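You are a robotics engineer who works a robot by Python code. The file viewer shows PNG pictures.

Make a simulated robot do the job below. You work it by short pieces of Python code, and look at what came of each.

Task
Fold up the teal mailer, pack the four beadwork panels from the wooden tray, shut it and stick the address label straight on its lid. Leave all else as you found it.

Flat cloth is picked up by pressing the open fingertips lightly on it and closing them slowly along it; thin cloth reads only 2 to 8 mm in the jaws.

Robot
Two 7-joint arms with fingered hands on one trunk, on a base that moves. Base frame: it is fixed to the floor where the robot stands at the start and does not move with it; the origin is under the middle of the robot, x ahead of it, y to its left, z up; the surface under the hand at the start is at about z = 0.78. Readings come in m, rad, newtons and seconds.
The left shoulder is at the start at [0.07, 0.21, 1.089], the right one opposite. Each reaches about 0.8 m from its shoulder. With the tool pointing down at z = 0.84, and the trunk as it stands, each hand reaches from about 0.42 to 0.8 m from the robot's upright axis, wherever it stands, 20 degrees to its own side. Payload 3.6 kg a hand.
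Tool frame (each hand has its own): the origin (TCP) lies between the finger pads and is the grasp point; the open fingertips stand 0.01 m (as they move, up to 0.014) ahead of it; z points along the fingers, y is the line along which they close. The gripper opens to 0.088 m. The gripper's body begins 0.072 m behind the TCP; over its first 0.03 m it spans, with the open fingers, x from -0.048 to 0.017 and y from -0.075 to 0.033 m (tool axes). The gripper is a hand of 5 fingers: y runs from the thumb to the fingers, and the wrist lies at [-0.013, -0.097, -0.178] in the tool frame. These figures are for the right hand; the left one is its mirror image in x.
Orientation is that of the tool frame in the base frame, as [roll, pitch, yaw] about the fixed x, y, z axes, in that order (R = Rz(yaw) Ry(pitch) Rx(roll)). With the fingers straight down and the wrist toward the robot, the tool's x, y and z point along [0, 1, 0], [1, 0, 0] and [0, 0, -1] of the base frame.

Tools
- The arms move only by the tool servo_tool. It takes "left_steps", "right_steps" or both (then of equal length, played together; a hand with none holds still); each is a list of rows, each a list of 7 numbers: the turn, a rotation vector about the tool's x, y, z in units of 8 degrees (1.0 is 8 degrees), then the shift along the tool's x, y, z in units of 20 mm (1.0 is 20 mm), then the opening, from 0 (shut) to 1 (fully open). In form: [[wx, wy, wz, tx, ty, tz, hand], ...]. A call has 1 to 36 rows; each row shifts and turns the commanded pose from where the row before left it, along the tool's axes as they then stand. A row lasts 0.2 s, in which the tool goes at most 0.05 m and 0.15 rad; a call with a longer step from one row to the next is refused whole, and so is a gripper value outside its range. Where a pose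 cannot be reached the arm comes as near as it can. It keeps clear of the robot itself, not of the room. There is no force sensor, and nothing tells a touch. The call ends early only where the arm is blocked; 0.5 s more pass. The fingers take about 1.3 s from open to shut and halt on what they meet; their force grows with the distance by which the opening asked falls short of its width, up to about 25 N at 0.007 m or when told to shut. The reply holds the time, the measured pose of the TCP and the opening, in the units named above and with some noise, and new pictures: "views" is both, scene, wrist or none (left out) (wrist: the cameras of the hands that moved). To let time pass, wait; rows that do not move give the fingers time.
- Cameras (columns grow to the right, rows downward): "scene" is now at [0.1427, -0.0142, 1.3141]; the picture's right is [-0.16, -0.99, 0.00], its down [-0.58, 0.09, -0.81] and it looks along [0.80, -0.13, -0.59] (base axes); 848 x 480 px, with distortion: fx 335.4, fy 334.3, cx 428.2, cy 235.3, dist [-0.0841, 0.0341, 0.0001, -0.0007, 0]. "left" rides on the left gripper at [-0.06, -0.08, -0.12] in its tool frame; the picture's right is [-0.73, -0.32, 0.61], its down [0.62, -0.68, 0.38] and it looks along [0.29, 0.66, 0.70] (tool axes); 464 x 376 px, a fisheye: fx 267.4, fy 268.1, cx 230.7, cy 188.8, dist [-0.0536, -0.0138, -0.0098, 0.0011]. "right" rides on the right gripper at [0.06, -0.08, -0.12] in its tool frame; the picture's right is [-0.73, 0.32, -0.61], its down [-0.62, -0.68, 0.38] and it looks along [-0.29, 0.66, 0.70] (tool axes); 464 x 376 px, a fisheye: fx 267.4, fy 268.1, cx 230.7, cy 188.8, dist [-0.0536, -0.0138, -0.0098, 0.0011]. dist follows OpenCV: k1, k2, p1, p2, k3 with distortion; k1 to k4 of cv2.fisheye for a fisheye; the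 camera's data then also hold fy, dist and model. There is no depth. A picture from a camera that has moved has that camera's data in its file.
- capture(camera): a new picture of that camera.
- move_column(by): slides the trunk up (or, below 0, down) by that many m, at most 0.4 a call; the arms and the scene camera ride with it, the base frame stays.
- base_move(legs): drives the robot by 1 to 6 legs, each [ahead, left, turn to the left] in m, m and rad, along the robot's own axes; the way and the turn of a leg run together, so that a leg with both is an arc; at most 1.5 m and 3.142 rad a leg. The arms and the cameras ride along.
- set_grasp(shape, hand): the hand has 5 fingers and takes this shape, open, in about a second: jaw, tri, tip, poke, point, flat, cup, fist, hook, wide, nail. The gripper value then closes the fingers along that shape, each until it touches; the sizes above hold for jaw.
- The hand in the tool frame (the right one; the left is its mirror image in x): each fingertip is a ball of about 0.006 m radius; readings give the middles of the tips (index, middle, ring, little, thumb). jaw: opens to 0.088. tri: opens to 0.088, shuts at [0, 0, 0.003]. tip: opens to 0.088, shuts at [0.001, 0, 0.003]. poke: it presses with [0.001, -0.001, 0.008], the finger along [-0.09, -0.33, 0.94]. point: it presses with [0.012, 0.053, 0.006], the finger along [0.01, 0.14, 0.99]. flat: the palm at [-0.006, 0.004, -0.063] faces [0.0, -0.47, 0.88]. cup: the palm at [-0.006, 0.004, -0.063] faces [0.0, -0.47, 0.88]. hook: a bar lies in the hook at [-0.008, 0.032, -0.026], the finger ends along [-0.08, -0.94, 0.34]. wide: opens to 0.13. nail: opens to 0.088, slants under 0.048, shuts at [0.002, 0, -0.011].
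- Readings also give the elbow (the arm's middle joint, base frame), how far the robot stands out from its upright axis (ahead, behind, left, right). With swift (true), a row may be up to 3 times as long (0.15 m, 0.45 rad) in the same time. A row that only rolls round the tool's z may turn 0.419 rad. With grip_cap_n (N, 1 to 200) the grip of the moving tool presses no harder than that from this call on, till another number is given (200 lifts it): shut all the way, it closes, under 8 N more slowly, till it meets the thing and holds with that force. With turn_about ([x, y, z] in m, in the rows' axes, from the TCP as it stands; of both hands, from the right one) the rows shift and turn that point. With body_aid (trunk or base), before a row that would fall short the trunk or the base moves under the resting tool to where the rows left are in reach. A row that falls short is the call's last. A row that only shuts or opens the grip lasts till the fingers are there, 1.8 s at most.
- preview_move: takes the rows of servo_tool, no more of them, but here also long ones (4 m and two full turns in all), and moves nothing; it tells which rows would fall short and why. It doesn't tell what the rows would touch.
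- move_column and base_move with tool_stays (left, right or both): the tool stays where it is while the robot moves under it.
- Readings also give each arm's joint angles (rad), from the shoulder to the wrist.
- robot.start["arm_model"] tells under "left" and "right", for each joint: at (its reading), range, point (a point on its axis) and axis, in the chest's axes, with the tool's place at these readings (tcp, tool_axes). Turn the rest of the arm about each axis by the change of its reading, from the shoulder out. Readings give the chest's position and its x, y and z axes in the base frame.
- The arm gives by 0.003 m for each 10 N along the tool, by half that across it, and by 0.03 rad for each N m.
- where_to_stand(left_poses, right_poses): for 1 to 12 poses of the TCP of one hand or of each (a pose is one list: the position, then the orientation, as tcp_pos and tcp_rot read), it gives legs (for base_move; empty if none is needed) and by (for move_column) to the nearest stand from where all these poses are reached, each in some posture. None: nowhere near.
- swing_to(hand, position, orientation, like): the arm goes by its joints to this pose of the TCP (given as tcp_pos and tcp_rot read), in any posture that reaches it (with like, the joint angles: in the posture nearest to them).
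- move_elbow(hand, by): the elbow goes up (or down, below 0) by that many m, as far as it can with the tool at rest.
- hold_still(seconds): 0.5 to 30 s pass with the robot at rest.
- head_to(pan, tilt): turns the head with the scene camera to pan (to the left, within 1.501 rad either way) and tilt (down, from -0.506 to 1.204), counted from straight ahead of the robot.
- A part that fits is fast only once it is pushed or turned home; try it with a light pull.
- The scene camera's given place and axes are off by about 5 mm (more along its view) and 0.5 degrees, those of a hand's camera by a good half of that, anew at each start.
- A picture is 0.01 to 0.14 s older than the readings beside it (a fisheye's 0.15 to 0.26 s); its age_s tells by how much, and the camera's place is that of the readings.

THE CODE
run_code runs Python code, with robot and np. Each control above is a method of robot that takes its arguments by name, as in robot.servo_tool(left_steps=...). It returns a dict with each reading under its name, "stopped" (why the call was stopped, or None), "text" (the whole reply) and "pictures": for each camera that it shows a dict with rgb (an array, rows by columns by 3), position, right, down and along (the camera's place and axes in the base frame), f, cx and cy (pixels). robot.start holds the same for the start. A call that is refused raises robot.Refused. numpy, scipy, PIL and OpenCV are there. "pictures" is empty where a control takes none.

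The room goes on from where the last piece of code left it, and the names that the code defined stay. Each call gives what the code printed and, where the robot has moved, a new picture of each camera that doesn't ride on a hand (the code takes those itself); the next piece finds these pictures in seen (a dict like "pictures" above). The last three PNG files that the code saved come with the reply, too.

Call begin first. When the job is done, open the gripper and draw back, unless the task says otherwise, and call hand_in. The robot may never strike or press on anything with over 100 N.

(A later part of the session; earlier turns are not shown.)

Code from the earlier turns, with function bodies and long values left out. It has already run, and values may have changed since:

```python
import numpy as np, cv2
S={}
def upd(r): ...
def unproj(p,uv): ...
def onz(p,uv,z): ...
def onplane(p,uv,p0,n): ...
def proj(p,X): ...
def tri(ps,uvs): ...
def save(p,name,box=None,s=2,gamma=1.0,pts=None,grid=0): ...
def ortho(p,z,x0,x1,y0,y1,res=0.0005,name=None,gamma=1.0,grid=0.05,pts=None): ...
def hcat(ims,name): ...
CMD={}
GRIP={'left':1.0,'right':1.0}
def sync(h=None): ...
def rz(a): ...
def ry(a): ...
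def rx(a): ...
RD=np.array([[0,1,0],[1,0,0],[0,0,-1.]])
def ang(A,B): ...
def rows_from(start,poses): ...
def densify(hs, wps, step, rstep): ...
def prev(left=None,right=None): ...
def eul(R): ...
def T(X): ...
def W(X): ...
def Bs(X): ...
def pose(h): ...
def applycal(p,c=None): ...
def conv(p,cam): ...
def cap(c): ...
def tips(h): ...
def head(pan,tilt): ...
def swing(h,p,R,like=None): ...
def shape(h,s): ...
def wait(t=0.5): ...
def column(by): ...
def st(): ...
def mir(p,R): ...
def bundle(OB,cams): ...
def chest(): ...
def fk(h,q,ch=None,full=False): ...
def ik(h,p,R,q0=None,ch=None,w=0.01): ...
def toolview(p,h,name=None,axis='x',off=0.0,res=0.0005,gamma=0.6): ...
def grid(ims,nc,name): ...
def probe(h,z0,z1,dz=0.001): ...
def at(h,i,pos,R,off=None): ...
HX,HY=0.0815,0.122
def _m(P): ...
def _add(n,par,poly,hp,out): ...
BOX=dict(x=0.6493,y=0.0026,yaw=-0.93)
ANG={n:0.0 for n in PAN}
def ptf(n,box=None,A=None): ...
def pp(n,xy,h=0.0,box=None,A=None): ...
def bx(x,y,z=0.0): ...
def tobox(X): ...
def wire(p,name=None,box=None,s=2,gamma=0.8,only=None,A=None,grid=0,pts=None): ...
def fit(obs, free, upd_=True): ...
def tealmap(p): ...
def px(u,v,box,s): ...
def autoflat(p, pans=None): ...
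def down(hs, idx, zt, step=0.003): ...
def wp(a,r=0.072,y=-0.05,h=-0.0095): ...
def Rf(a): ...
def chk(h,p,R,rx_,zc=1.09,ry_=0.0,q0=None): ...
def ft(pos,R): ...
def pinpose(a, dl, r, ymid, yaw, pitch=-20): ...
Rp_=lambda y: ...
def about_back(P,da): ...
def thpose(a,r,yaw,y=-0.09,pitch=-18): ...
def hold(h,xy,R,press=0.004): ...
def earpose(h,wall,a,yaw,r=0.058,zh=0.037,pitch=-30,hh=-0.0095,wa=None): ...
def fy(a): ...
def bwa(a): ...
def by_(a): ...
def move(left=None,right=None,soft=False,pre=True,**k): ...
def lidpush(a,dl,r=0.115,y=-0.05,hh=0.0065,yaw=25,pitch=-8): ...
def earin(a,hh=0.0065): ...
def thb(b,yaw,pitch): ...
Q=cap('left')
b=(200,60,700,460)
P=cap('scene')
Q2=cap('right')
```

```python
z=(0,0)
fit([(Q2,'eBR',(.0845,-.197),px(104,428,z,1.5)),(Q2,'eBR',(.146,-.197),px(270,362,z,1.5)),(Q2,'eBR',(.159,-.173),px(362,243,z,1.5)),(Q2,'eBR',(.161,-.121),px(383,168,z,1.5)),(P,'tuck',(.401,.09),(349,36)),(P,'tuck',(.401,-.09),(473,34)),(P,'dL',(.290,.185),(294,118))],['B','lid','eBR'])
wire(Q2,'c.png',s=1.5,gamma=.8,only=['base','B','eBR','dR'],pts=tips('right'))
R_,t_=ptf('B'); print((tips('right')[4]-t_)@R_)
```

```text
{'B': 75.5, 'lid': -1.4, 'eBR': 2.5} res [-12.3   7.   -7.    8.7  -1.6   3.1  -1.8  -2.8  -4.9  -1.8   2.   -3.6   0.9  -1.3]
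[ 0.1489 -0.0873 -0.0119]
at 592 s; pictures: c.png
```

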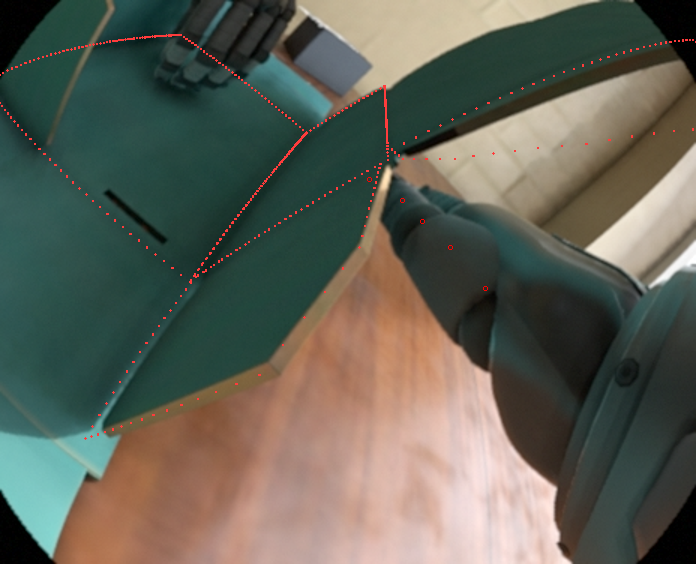

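```python
def measB():
    P=cap('scene'); Q2=cap('right'); return P,Q2
move(right=[thpose(a,0.066,88) for a in (90,100,110,120,128,132,135)],step=0.008)
P=cap('scene'); wire(P,'a.png',box=b,s=2,A={'B':125},only=['base','F','B','eFR','eBL','eBR','iL','iR','lid','tuck','dL','dR'])
move(right=[thpose(a,0.066,88) for a in (128,120,110,100,90,80)],step=0.008)
wait(1.0)
P=cap('scene'); wire(P,'b.png',box=(200,10,700,410),s=2,A={'B':84})
Q2=cap('right'); wire(Q2,'c.png',s=1.5,gamma=.8,A={'B':84},only=['base','B','eBR'])
```

```text
right t=594.8 [ 0.6547 -0.1064  0.7855] err mm [ 3.6 -0.8  0.1] deg [ 0.4  0.8 -0.5] w 0.0
right t=597.8 [ 0.7137 -0.1021  0.795 ] err mm [ 1.9  0.6 -0.4] deg [ 0.1  0.2 -0.3] w 0.0
at 599 s; pictures: scene, a.png, b.png, c.png
```

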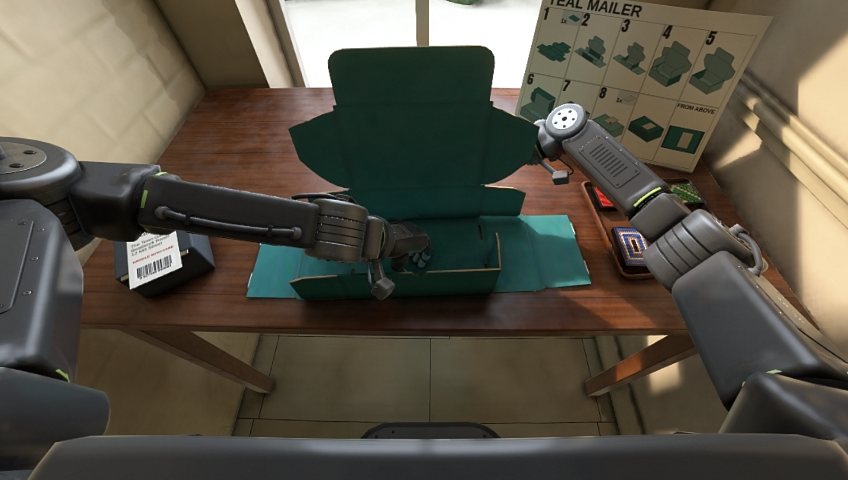

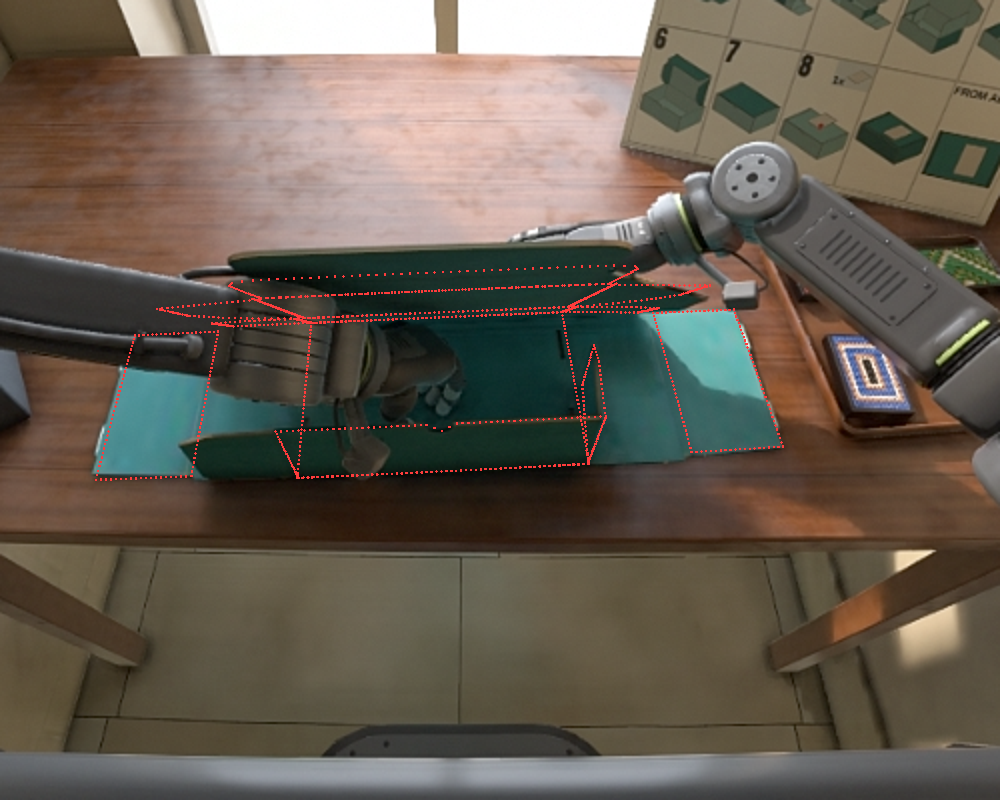

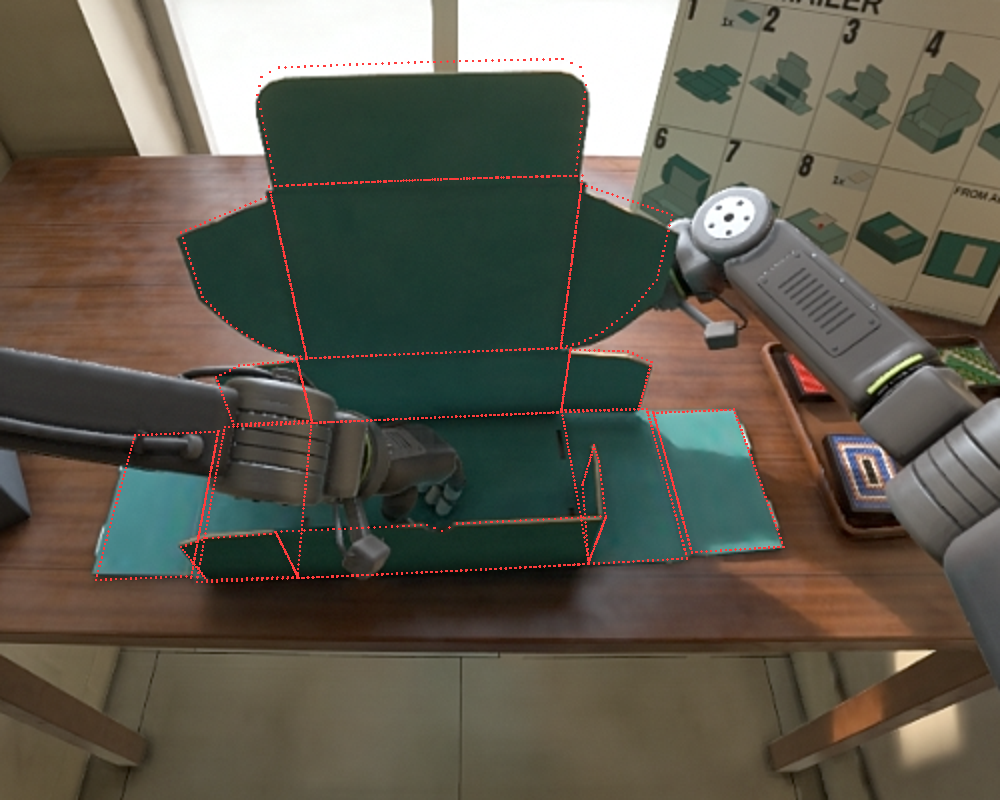

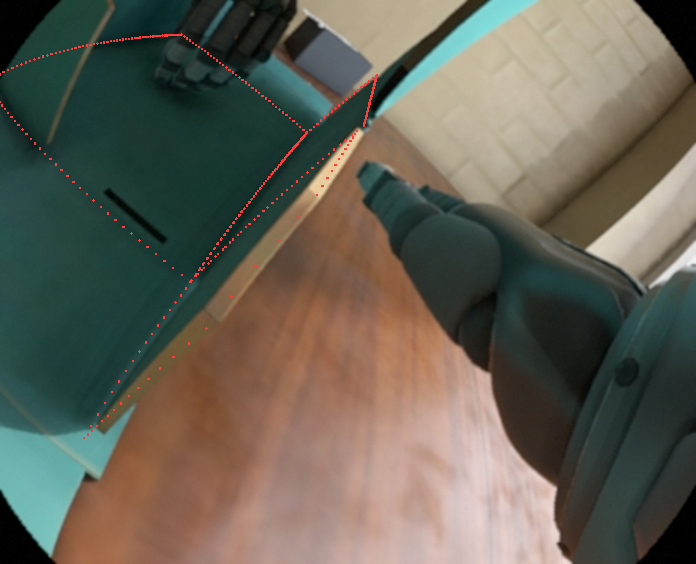

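```python
ANG['B']=85;ANG['lid']=-1;ANG['eBR']=3
move(right=[thpose(80,.066,84),thpose(80,.066,78,y=-0.2),thpose(76,.075,72,y=-0.25)],step=0.012)
p,R=CMD['right']; move(right=[(p+[0,0,0.035],R)],step=0.015)
shape('right','point'); GRIP['right']=0.0
print(S['right_gripper_width'])
def ep(h,wall,a,yaw,r=0.056,zh=0.015,pitch=-18,roll=0,hh=-0.0095,wa=None):
    s=1 if h=='left' else -1; n='e'+wall+('L' if s==1 else 'R')
    R=rz(BOX['yaw']-s*yaw)@ry(pitch)@rx(-s*roll)@RD; A={n:a}
    if wa is not None: A[wall]=wa
    X=pp(n,((HX+zh)*(1 if wall=='B' else -1),s*(0.121+r)),hh,A=A)
    return (X-R@np.array([-s*0.011,0.053,0.0]),R)
print(tobox(tips('right')))
pl=[ep('right','B',a,y,roll=3) for a,y in[(-15,82),(0,84),(15,85),(30,85),(45,82),(60,78),(75,75),(90,72),(105,70),(122,70)]]
r=prev(right=pl)
P=cap('scene'); wire(P,'b.png',box=(200,10,700,410),s=2)
```

```text
right t=602.7 [ 0.7184 -0.2716  0.8025] err mm [2.5 0.  0. ] deg [ 0.2 -0.1  0.2] w 0.0
right t=603.8 [ 0.7179 -0.2719  0.8373] err mm [ 1.9 -0.2 -0.2] deg [ 0.1 -0.1  0.2] w 0.0
right point [[0.0116, 0.0558, -0.0014], [-0.0083, -0.0065, -0.0436], [-0.0216, -0.0083, -0.0481], [-0.0319, -0.0097, -0.0506], [0.0162, 0.0288, -0.0233]]
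0.0
[[ 0.1426 -0.2379  0.0728]
 [ 0.1394 -0.3129  0.0934]
 [ 0.1511 -0.3199  0.0971]
 [ 0.1603 -0.3251  0.099 ]
 [ 0.1283 -0.2674  0.0851]]
every row is in reach
right fingertips at the last pose, as now bent (base frame): [[0.578, -0.331, 0.803], [0.556, -0.404, 0.823], [0.565, -0.414, 0.826], [0.574, -0.42, 0.829], [0.557, -0.357, 0.816]]
at 605 s; pictures: scene, b.png
```

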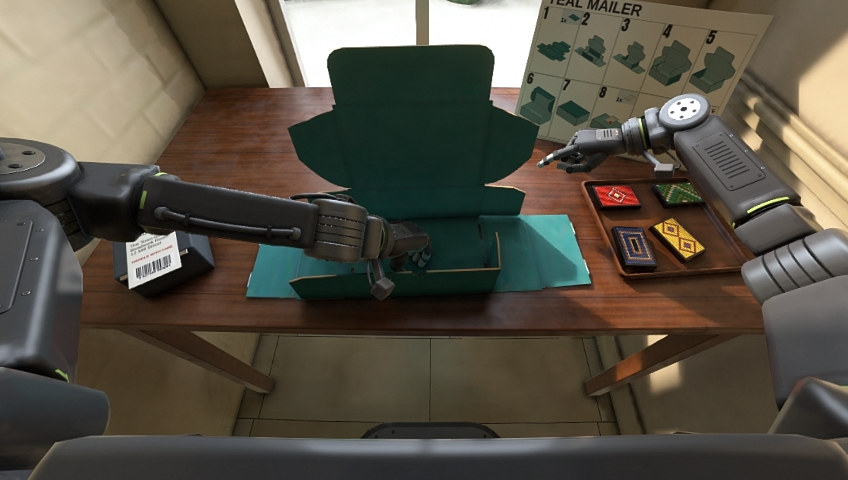

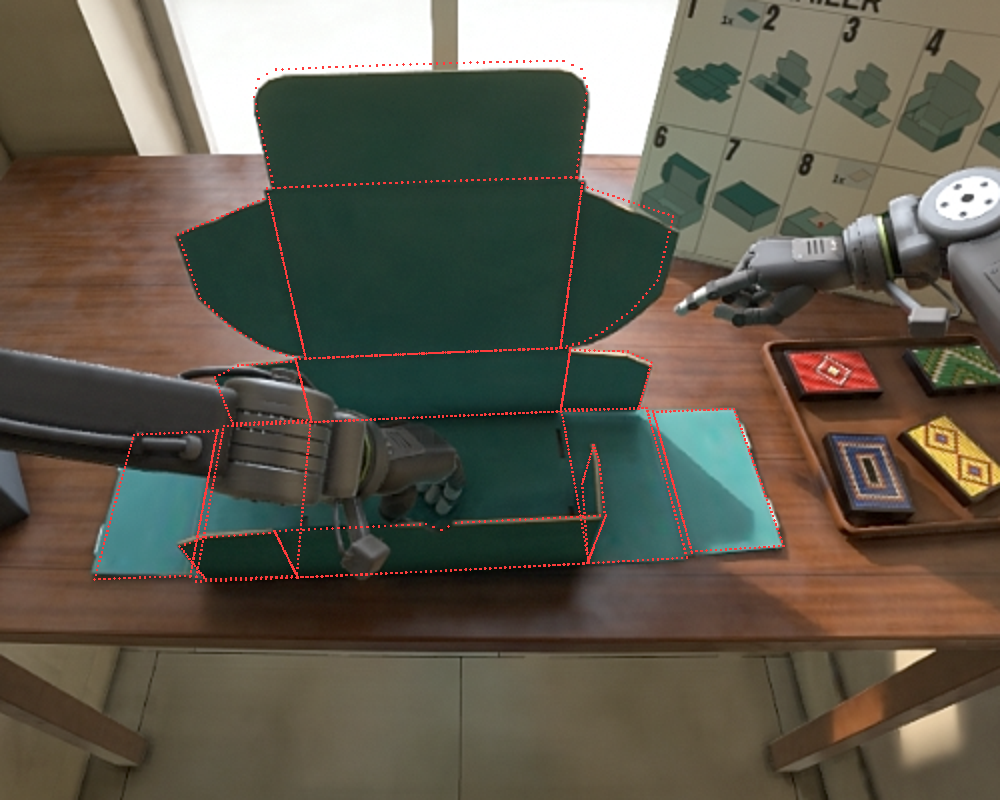

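```python
p,R=pl[0]
move(right=[(p+[0.012,-0.04,0.02],R),(p,R)],step=0.015)
move(right=pl[1:5],step=0.005)
print(tobox(tips('right')[0]))
P=cap('scene'); wire(P,'b.png',box=(350,140,650,320),s=3.5,A={'eBR':45},only=['base','B','eBR','eFR','F','iR'])
Q2=cap('right'); wire(Q2,'c.png',s=1.5,gamma=.8,A={'eBR':45},only=['base','B','eBR'])
```

```text
right t=606.9 [ 0.6899 -0.2052  0.7785] err mm [ 2.3  0.6 -0.5] deg [-0.   0.1  0.1] w 0.0
right t=610.2 [ 0.6335 -0.2035  0.7829] err mm [ 2.4 -0.3 -1. ] deg [-0.1 -0.   0.1] w 0.0808
[ 0.0513 -0.1689  0.0171]
at 610 s; pictures: scene, b.png, c.png
```

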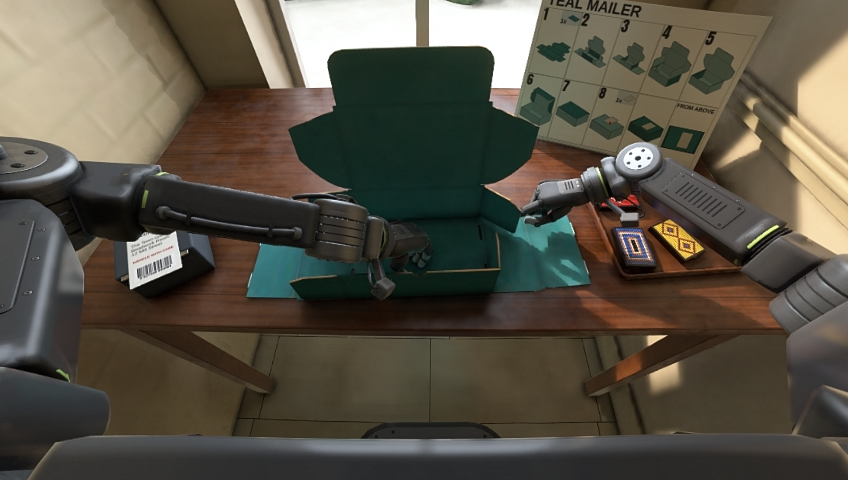

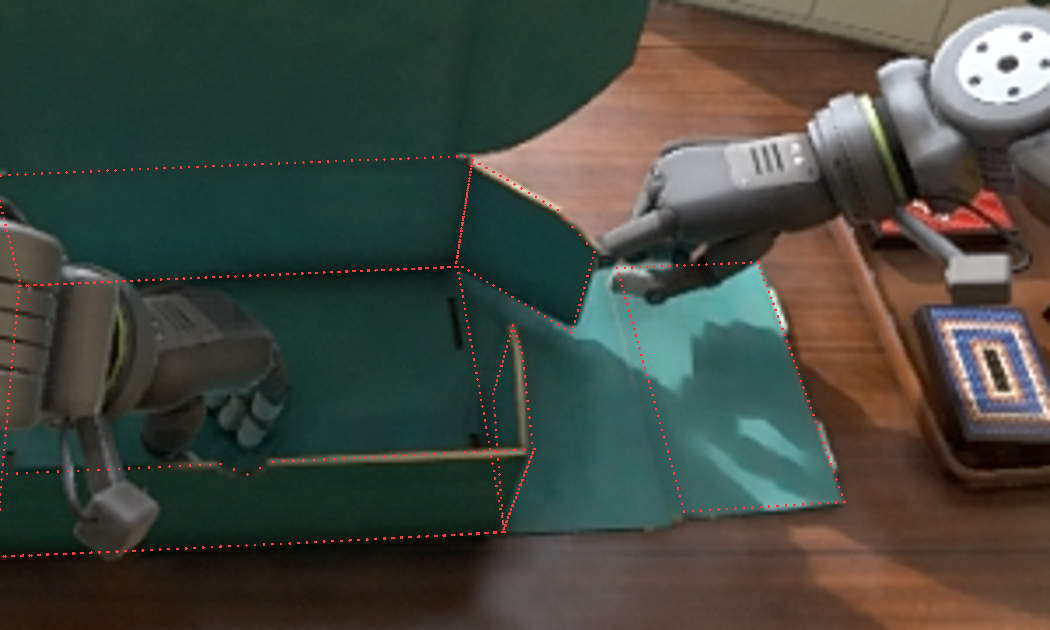

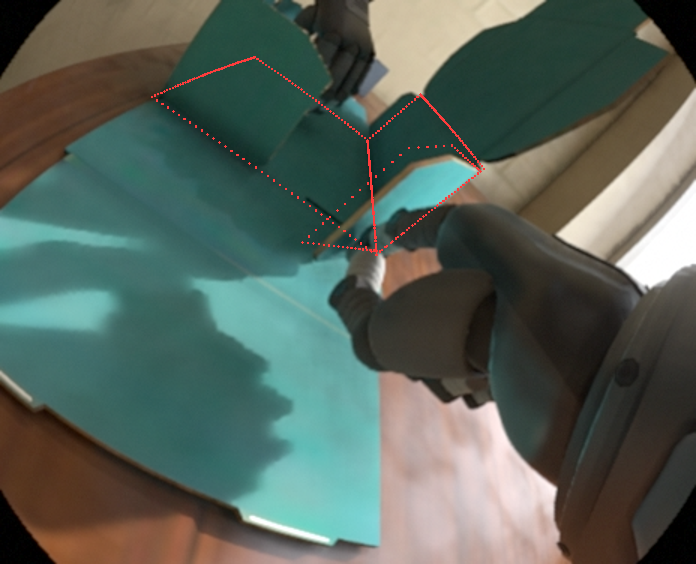

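```python
pl=[ep('right','B',a,y,roll=3) for a,y in[(60,78),(75,75),(90,72),(105,70),(115,70),(124,70)]]
move(right=pl,step=0.005)
P=cap('scene'); i1=wire(P,None,box=(400,160,600,310),s=3.5,A={'eBR':124},only=['base','B','eBR','eFR','F','iR'])
move(right=[ep('right','B',a,y,roll=3) for a,y in[(110,70),(90,72),(75,75),(62,78)]],step=0.01)
wait(0.7)
P=cap('scene'); i2=wire(P,None,box=(400,160,600,310),s=3.5,A={'eBR':85},only=['base','B','eBR','eFR','F','iR'])
hcat([i1,i2],'b.png')
Q2=cap('right'); wire(Q2,'c.png',s=1.5,gamma=.8,A={'eBR':85},only=['base','B','eBR','eFR'])
```

```text
right t=614.8 [ 0.5997 -0.1362  0.7841] err mm [ 1.4 -1.6 -1.4] deg [ 0.1 -0.   0.1] w 0.0808
right t=617.2 [ 0.6171 -0.1925  0.7843] err mm [ 2.2 -0.  -0.6] deg [ 0.4 -0.   0.1] w 0.0
at 618 s; pictures: scene, b.png, c.png
```

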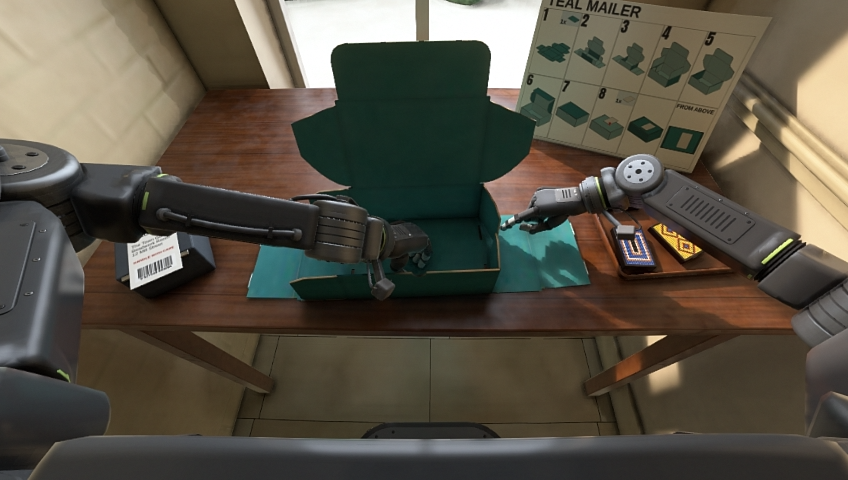

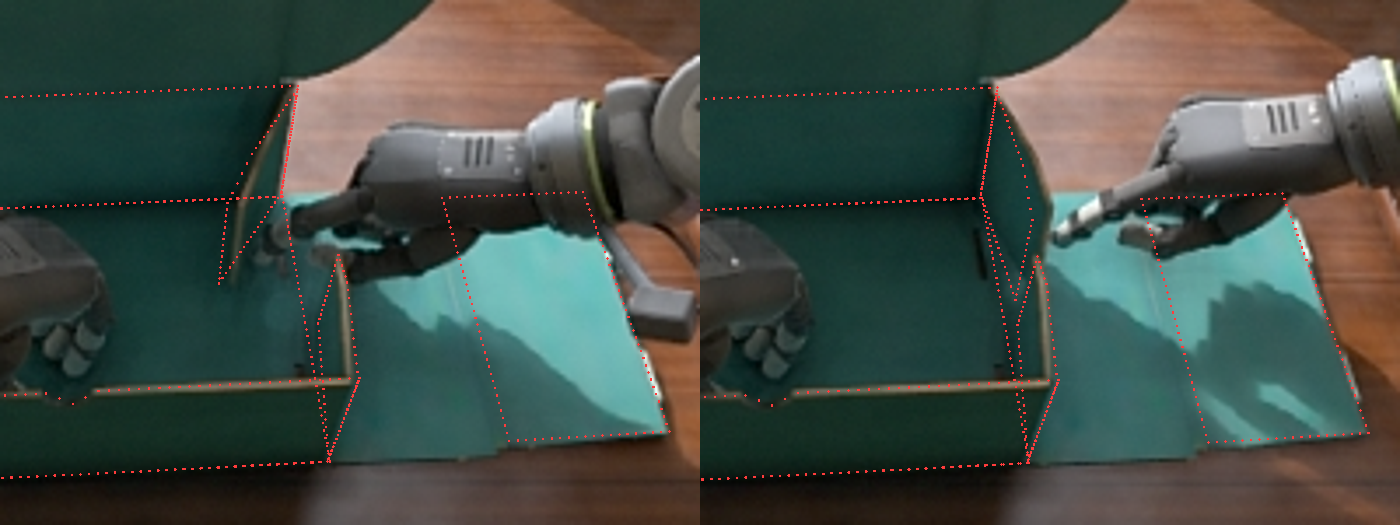

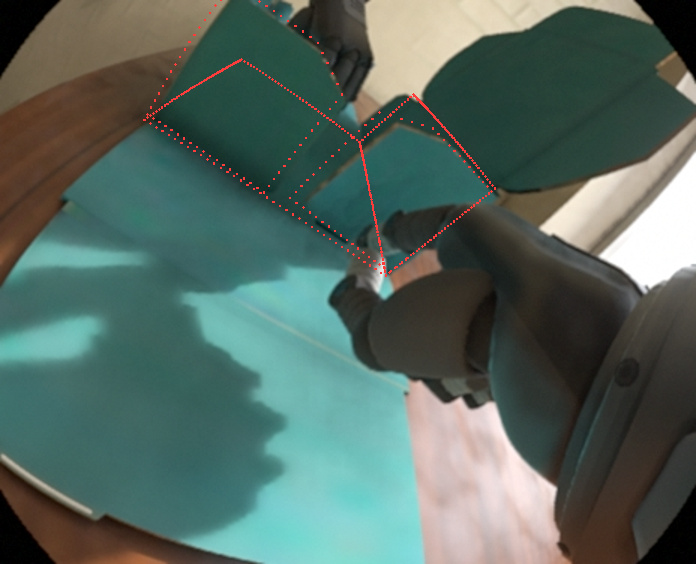

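```python
ANG['B']=83
pl=[ep('right','B',a,y,roll=3) for a,y in[(75,75),(90,72),(105,70),(115,69),(124,68),(131,67),(137,66)]]
move(right=pl,step=0.006)
P=cap('scene'); i1=wire(P,None,box=(400,160,600,310),s=3.5,A={'eBR':128},only=['base','B','eBR','eFR','F','iR'])
move(right=[ep('right','B',a,y,roll=3) for a,y in[(124,68),(110,70),(90,72),(75,75),(62,78)]],step=0.01)
wait(0.7)
P=cap('scene'); i2=wire(P,None,box=(400,160,600,310),s=3.5,A={'eBR':85},only=['base','B','eBR','eFR','F','iR'])
hcat([i1,i2],'b.png')
Q2=cap('right'); wire(Q2,'c.png',s=1.5,gamma=.8,A={'eBR':85},only=['base','B','eBR','eFR'])
```

```text
right t=621.7 [ 0.603  -0.1217  0.7855] err mm [ 1.5  1.  -1. ] deg [ 0.  0. -0.] w 0.0806
right t=624.5 [ 0.6167 -0.193   0.7847] err mm [ 1.1 -0.6 -1.7] deg [ 0.2 -0.2  0.1] w 0.0
at 625 s; pictures: scene, b.png, c.png
```

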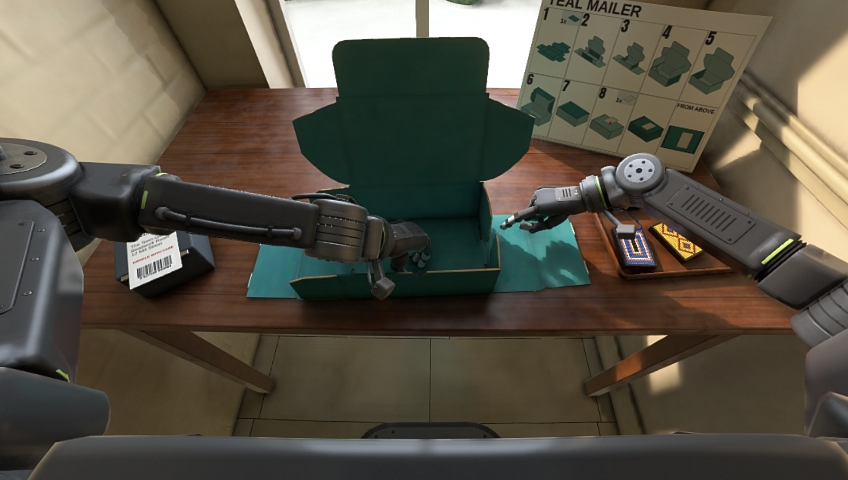

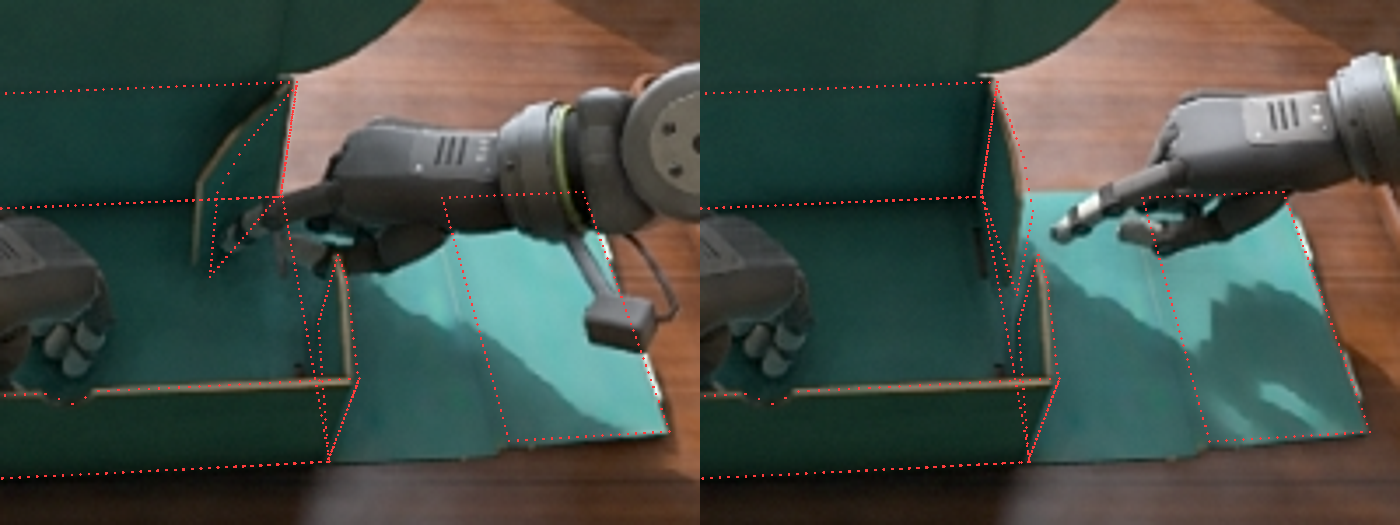

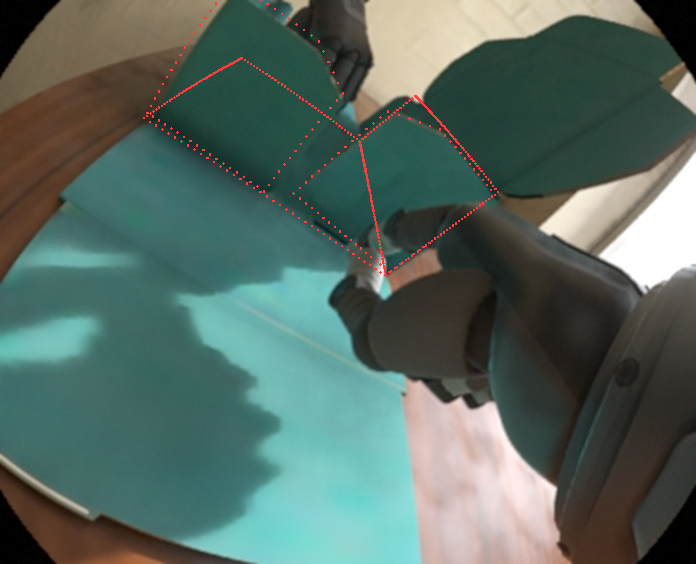

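```python
ANG['eBR']=88; ANG['B']=80
p,R=CMD['right']; move(right=[(p+[-0.01,-0.03,0.01],R),(p+[-0.05,-0.04,0.14],R)],step=0.02)
p,R=CMD['left']; move(left=[(p+[0,0,0.012],R),(p+[0,0,0.14],R)],step=0.015)
p,R=CMD['left']; move(left=[([0.50,0.20,0.96],rz(-30)@RD)],step=0.03)
st()
P=cap('scene'); save(P,'a.png',box=(90,190,260,320),s=6,gamma=.7,grid=20)
wire(P,'b.png',box=(200,10,700,410),s=2)
Q=cap('left'); save(Q,'c.png',s=2,gamma=.8,grid=50)
```

```text
right t=627.6 [ 0.5667 -0.2332  0.9238] err mm [ 1.1 -0.8 -2.6] deg [ 0.1 -0.2  0.1] w 0.0
left t=630.1 [0.5369 0.0263 0.9266] err mm [ 0.3 -2.4 -0.7] deg [ 0.1  0.1 -0.2] w 0.0201
left hand would fall short: row 1 (row 1: joint 4 at its end (1 is at the shoulder); short by 0.034 m and 0.07 rad; the last pose is in reach with the trunk moved by -0.05 m; with body_aid the robot looks for a place from which the rows are in reach)
Traceback (most recent call last):
  File "code91", line 4, in <module>
    p,R=CMD['left']; move(left=[([0.50,0.20,0.96],rz(-30)@RD)],step=0.03)
                     ~~~~^^^^^^^^^^^^^^^^^^^^^^^^^^^^^^^^^^^^^^^^^^^^^^^^
  File "code74", line 8, in move
    if 'short' in t: print(t.split('\n')[0]); raise RuntimeError('preview: short, nothing moved')
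                                              ^^^^^^^^^^^^^^^^^^^^^^^^^^^^^^^^^^^^^^^^^^^^^^^^^^^
RuntimeError: preview: short, nothing moved
at 630 s; pictures: scene
```

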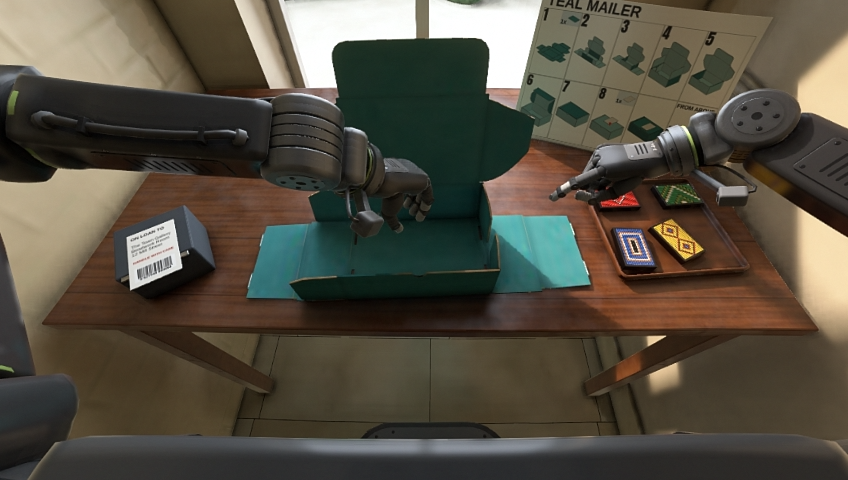

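```python
P=cap('scene'); PB0=P
move(left=[([0.58,0.15,0.95],rz(-30)@RD),([0.62,0.30,0.96],rz(10)@RD),([0.63,0.36,0.96],rz(25)@RD)],step=0.03)
st(); wait(0.5)
save(P,'a.png',box=(90,190,260,320),s=6,gamma=.7,grid=20)
Q=cap('left'); QB0=Q; save(Q,'c.png',s=2.5,gamma=.7,grid=50)
```

```text
left t=633.6 [0.6282 0.3607 0.9604] err mm [-1.8  0.7  0.4] deg [0.1 0.2 0.2] w 0.0201
left [0.6282 0.3607 0.9604] q [2.021, 1.332, -1.906, 2.042, 1.114, -1.356, 1.194] elb [0.2952 0.4992 1.1223] w 0.0201
right [ 0.5676 -0.2321  0.9232] q [1.073, 1.281, -1.056, 1.854, 2.274, -1.11, -1.049] elb [ 0.2972 -0.5016  1.0464] w 0.0
at 634 s; pictures: scene, a.png, c.png
```

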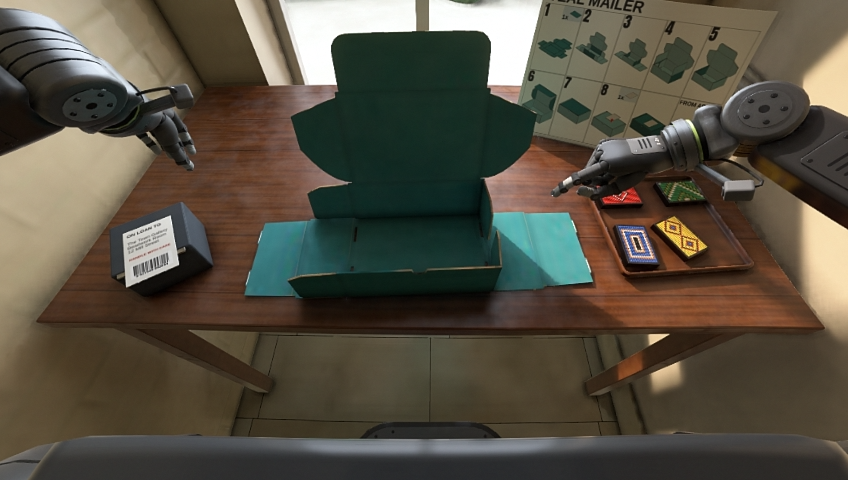

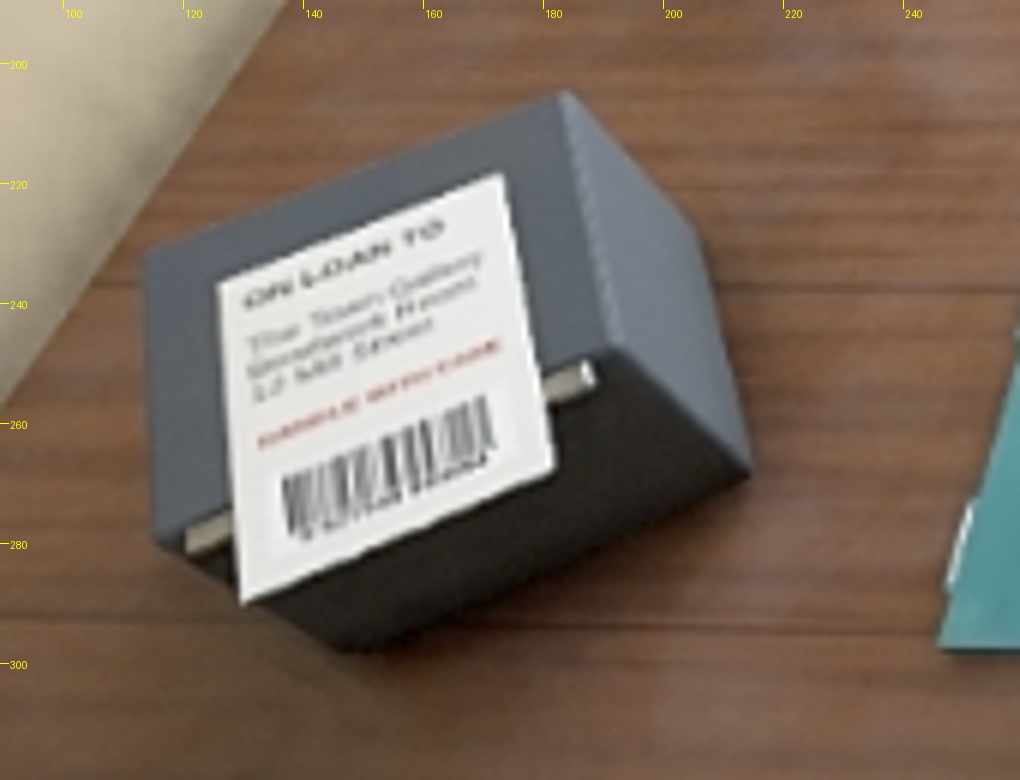

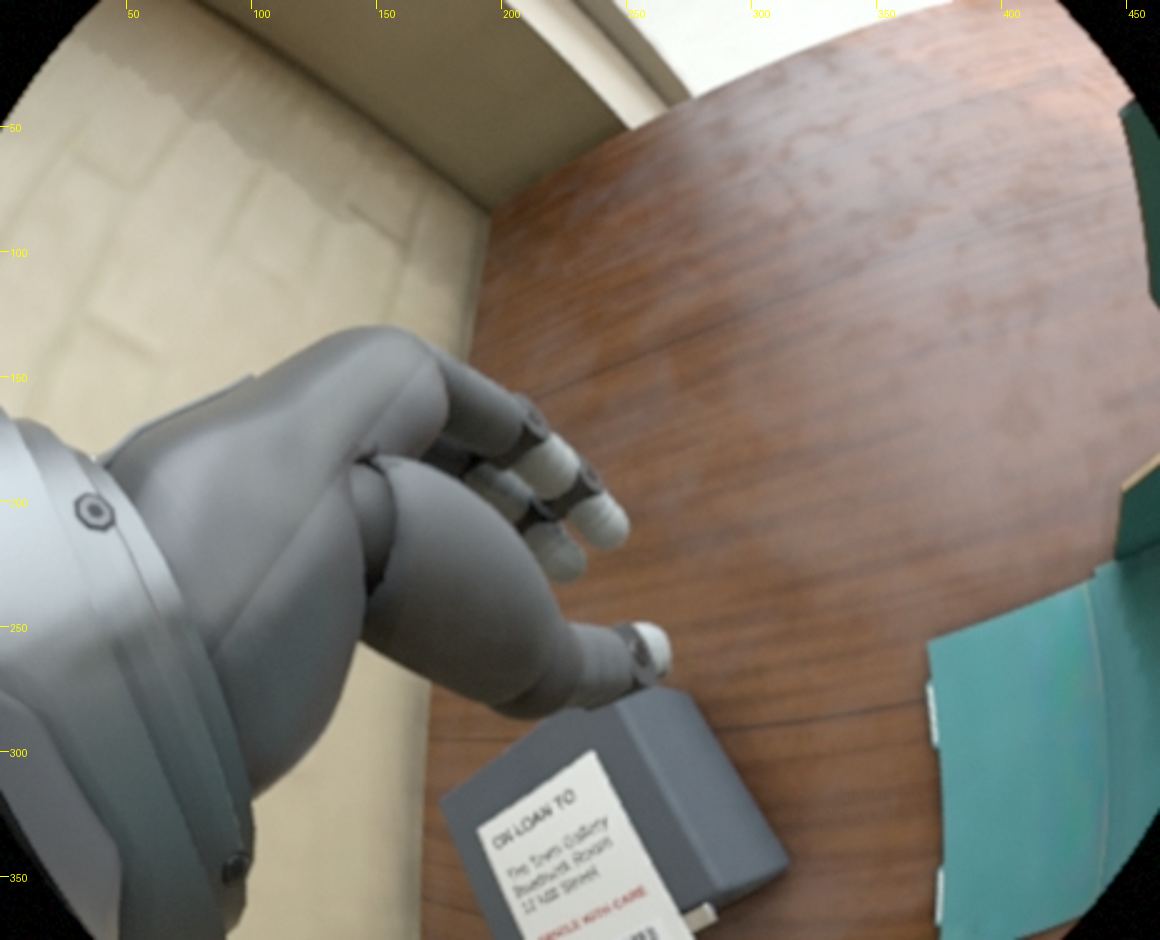

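```python
bb=(90,190)
for n,a,c in[('lab far left',(218,282),(478,828)),('lab far right',(502,172),(594,750)),('blk top far left',(140,255),(440,802)),('blk top near right',(618,345),(722,897)),('blk base near right',(753,472),(790,862)),('roller right',(592,375),(716,912))]:
    X,e=tri([PB0,QB0],[px(*a,bb,6),px(*c,(0,0),2.5)]); print(n,X,np.round(e,4))
for z in (0.85,):
  for n,a in[('lab FL',(218,282)),('lab FR',(502,172)),('lab NR',(556,466)),('lab NL',(241,604)),('top FR',(568,88)),('top NL',(155,540))]:
    print(n,onz(PB0,[px(*a,bb,6)],z))
```

```text
lab far left [0.5621 0.5105 0.852 ] [0.0012 0.0012]
lab far right [0.6003 0.4424 0.8533] [0.0012 0.0012]
blk top far left [0.5734 0.5418 0.8496] [0.0013 0.0013]
blk top near right [0.539  0.3823 0.8542] [0.0001 0.0001]
blk base near right [0.5423 0.3846 0.7786] [0.0012 0.0012]
roller right [0.5315 0.3873 0.851 ] [0.0012 0.0012]
lab FL [[0.564  0.5147 0.85  ]]
lab FR [[0.6031 0.4473 0.85  ]]
lab NR [[0.5035 0.3877 0.85  ]]
lab NL [[0.463  0.4547 0.85  ]]
top FR [[0.6354 0.4408 0.85  ]]
top NL [[0.4813 0.4876 0.85  ]]
at 634 s; pictures: none, as the robot has not moved
```

```python
shape('right','jaw')
Rh=rz(BOX['yaw']+52)@RD
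move(right=[([0.56,-0.12,0.93],Rh,0.25)],step=0.03)
hold('right',(-0.025,-0.005),Rh,press=0.006)
st()
shape('left','point'); GRIP['left']=0.0
plF=[ep('left','F',a,y,pitch=-12) for a,y in[(-15,55),(0,55),(15,55),(30,56),(45,58),(60,60),(75,63),(90,66),(105,70),(118,72),(130,74)]]
p,R=plF[0]
r=prev(left=[([0.55,0.28,0.94],rz(-25)@RD),(p+[0,0.01,0.11],R)]+plF)
P=cap('scene'); wire(P,'b.png',box=(200,10,700,410),s=2)
```

```text
right jaw [[0.0048, 0.046, 0.0034], [-0.0093, 0.0466, 0.0042], [-0.0229, 0.0421, 0.0021], [-0.0364, 0.0384, -0.0119], [0.0007, -0.0457, 0.0031]]
right t=636.6 [ 0.5628 -0.1195  0.9296] err mm [ 2.8  0.5 -0.4] deg [ 0.   0.1 -0.2] w 0.023
right t=642.0 [0.5445 0.0056 0.7931] err mm [ 2.3 -0.9  4. ] deg [ 0.3  0.1 -0.1] w 0.0214
[0.7894 0.7911 0.7929 0.8031 0.7899]
left [0.6274 0.3627 0.9592] q [2.03, 1.328, -1.901, 2.04, 1.124, -1.367, 1.185] elb [0.2957 0.495  1.1208] w 0.0201
right [0.5445 0.0056 0.7931] q [1.145, 0.611, -1.489, 2.1, 0.841, -1.042, 0.6] elb [ 0.4391 -0.3674  0.9698] w 0.0214
left point [[-0.0104, 0.0541, -0.0005], [0.0074, -0.0067, -0.046], [0.0213, -0.0092, -0.0469], [0.0305, -0.0089, -0.051], [-0.0162, 0.0289, -0.0218]]
left hand would fall short: row 2, 3 (row 2: joint 4 at its end (1 is at the shoulder); short by 0.047 m and 0.157 rad; another posture of the arm reaches the last pose; with body_aid the robot looks for a place from which the rows are in reach)
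left fingertips at the last pose, as now bent (base frame): [[0.56, -0.133, 0.799], [0.576, -0.064, 0.832], [0.589, -0.061, 0.831], [0.598, -0.059, 0.836], [0.554, -0.103, 0.815]]
at 644 s; pictures: scene, b.png
```

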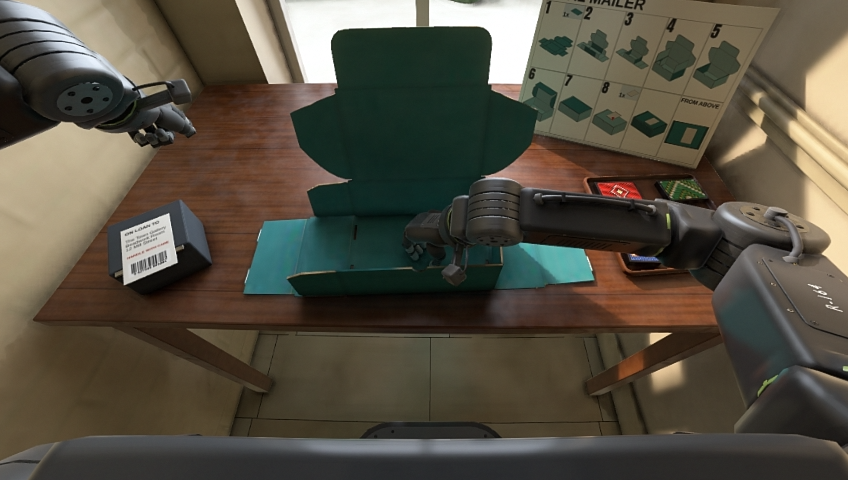

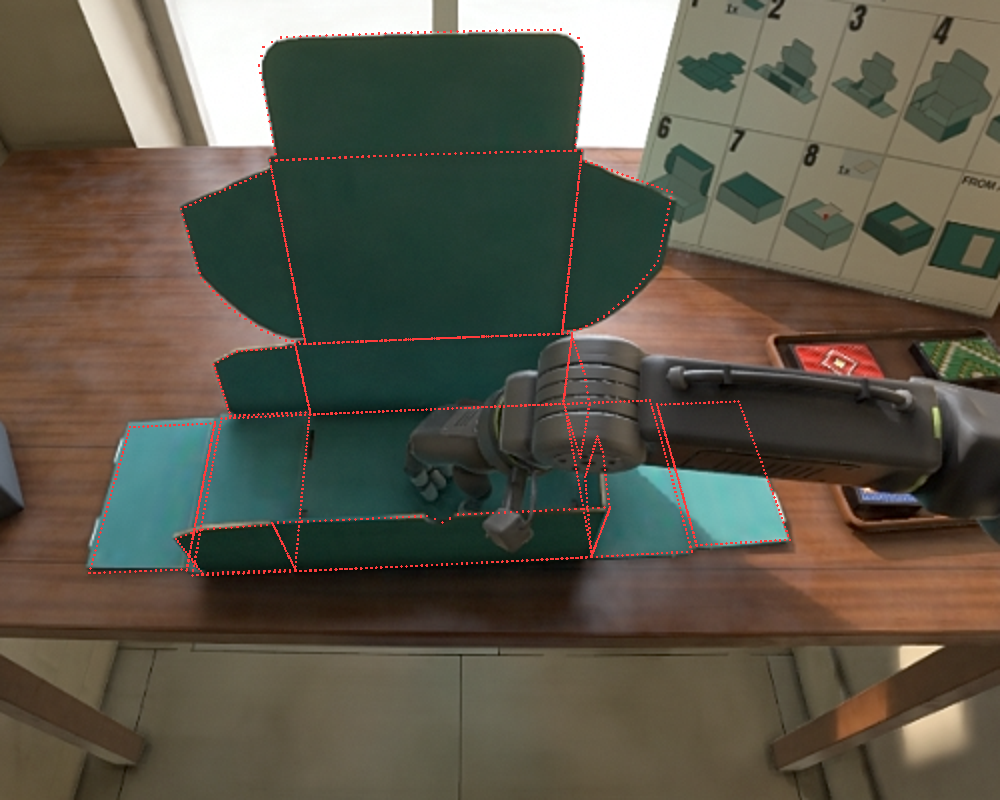

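```python
plF=[ep('left','F',a,y,pitch=-14) for a,y in[(-12,72),(0,72),(15,72),(30,72),(45,72),(60,72),(75,72),(90,72),(105,74),(118,76),(130,78)]]
p,R=plF[0]
app=[([0.56,0.30,0.92],rz(-45)@RD),([0.50,0.29,0.85],R),(p+[0.0,0.045,0.015],R)]
print(p,[tobox(a[0]+a[1]@np.array([-0.011,0.053,0])) for a in app])
r=prev(left=app+plF)
```

```text
[0.4484 0.2334 0.7848] [array([0.0341, 0.2408, 0.137 ]), array([-0.0485,  0.2279,  0.0798]), array([-0.1006,  0.2188,  0.0296])]
every row is in reach
left fingertips at the last pose, as now bent (base frame): [[0.559, -0.133, 0.8], [0.581, -0.064, 0.83], [0.594, -0.062, 0.829], [0.603, -0.061, 0.834], [0.556, -0.102, 0.814]]
at 644 s; pictures: scene
```

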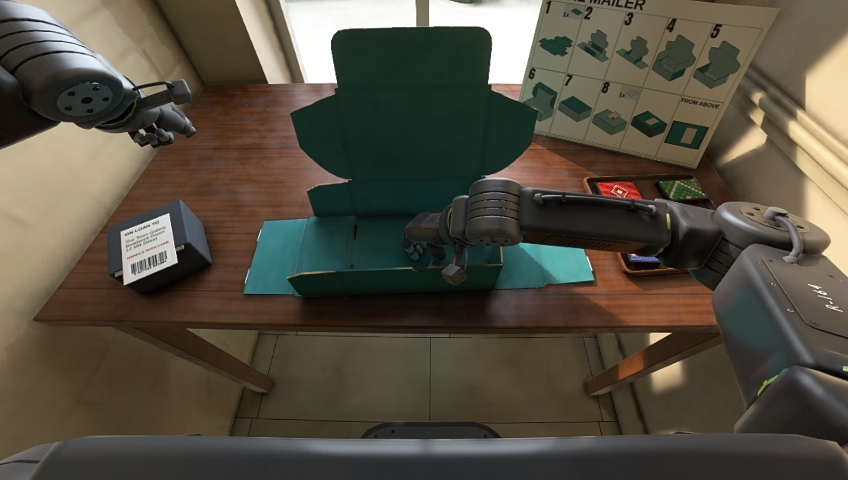

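```python
move(left=app,step=0.02)
move(left=plF[:1],step=0.01)
move(left=plF[1:5],step=0.005)
st()
P=cap('scene'); wire(P,'b.png',box=(200,170,500,350),s=3.5,A={'eFL':45},only=['base','B','eFL','eBL','F','iL'])
Q=cap('left'); wire(Q,'c.png',s=1.5,gamma=.8,A={'eFL':45},only=['base','F','eFL'])
```

```text
left t=649.0 [0.4494 0.2774 0.8008] err mm [ 1.1 -1.1  1. ] deg [ 0.2 -0.1  0.1] w 0.0803
left t=650.6 [0.4485 0.2324 0.7846] err mm [ 0.1 -1.  -0.2] deg [ 0.1 -0.   0.1] w 0.0803
left t=653.6 [0.5036 0.2293 0.7871] err mm [ 1.2 -0.2  1.4] deg [ 0.1 -0.2 -0.2] w 0.0001
left [0.5036 0.2293 0.7871] q [1.621, 1.489, -2.138, 2.131, 2.194, -0.485, -1.189] elb [0.2512 0.5096 1.0689] w 0.0001
right [0.546  0.0062 0.7933] q [1.15, 0.609, -1.487, 2.096, 0.852, -1.045, 0.595] elb [ 0.4391 -0.3695  0.9732] w 0.0209
at 654 s; pictures: scene, b.png, c.png
```

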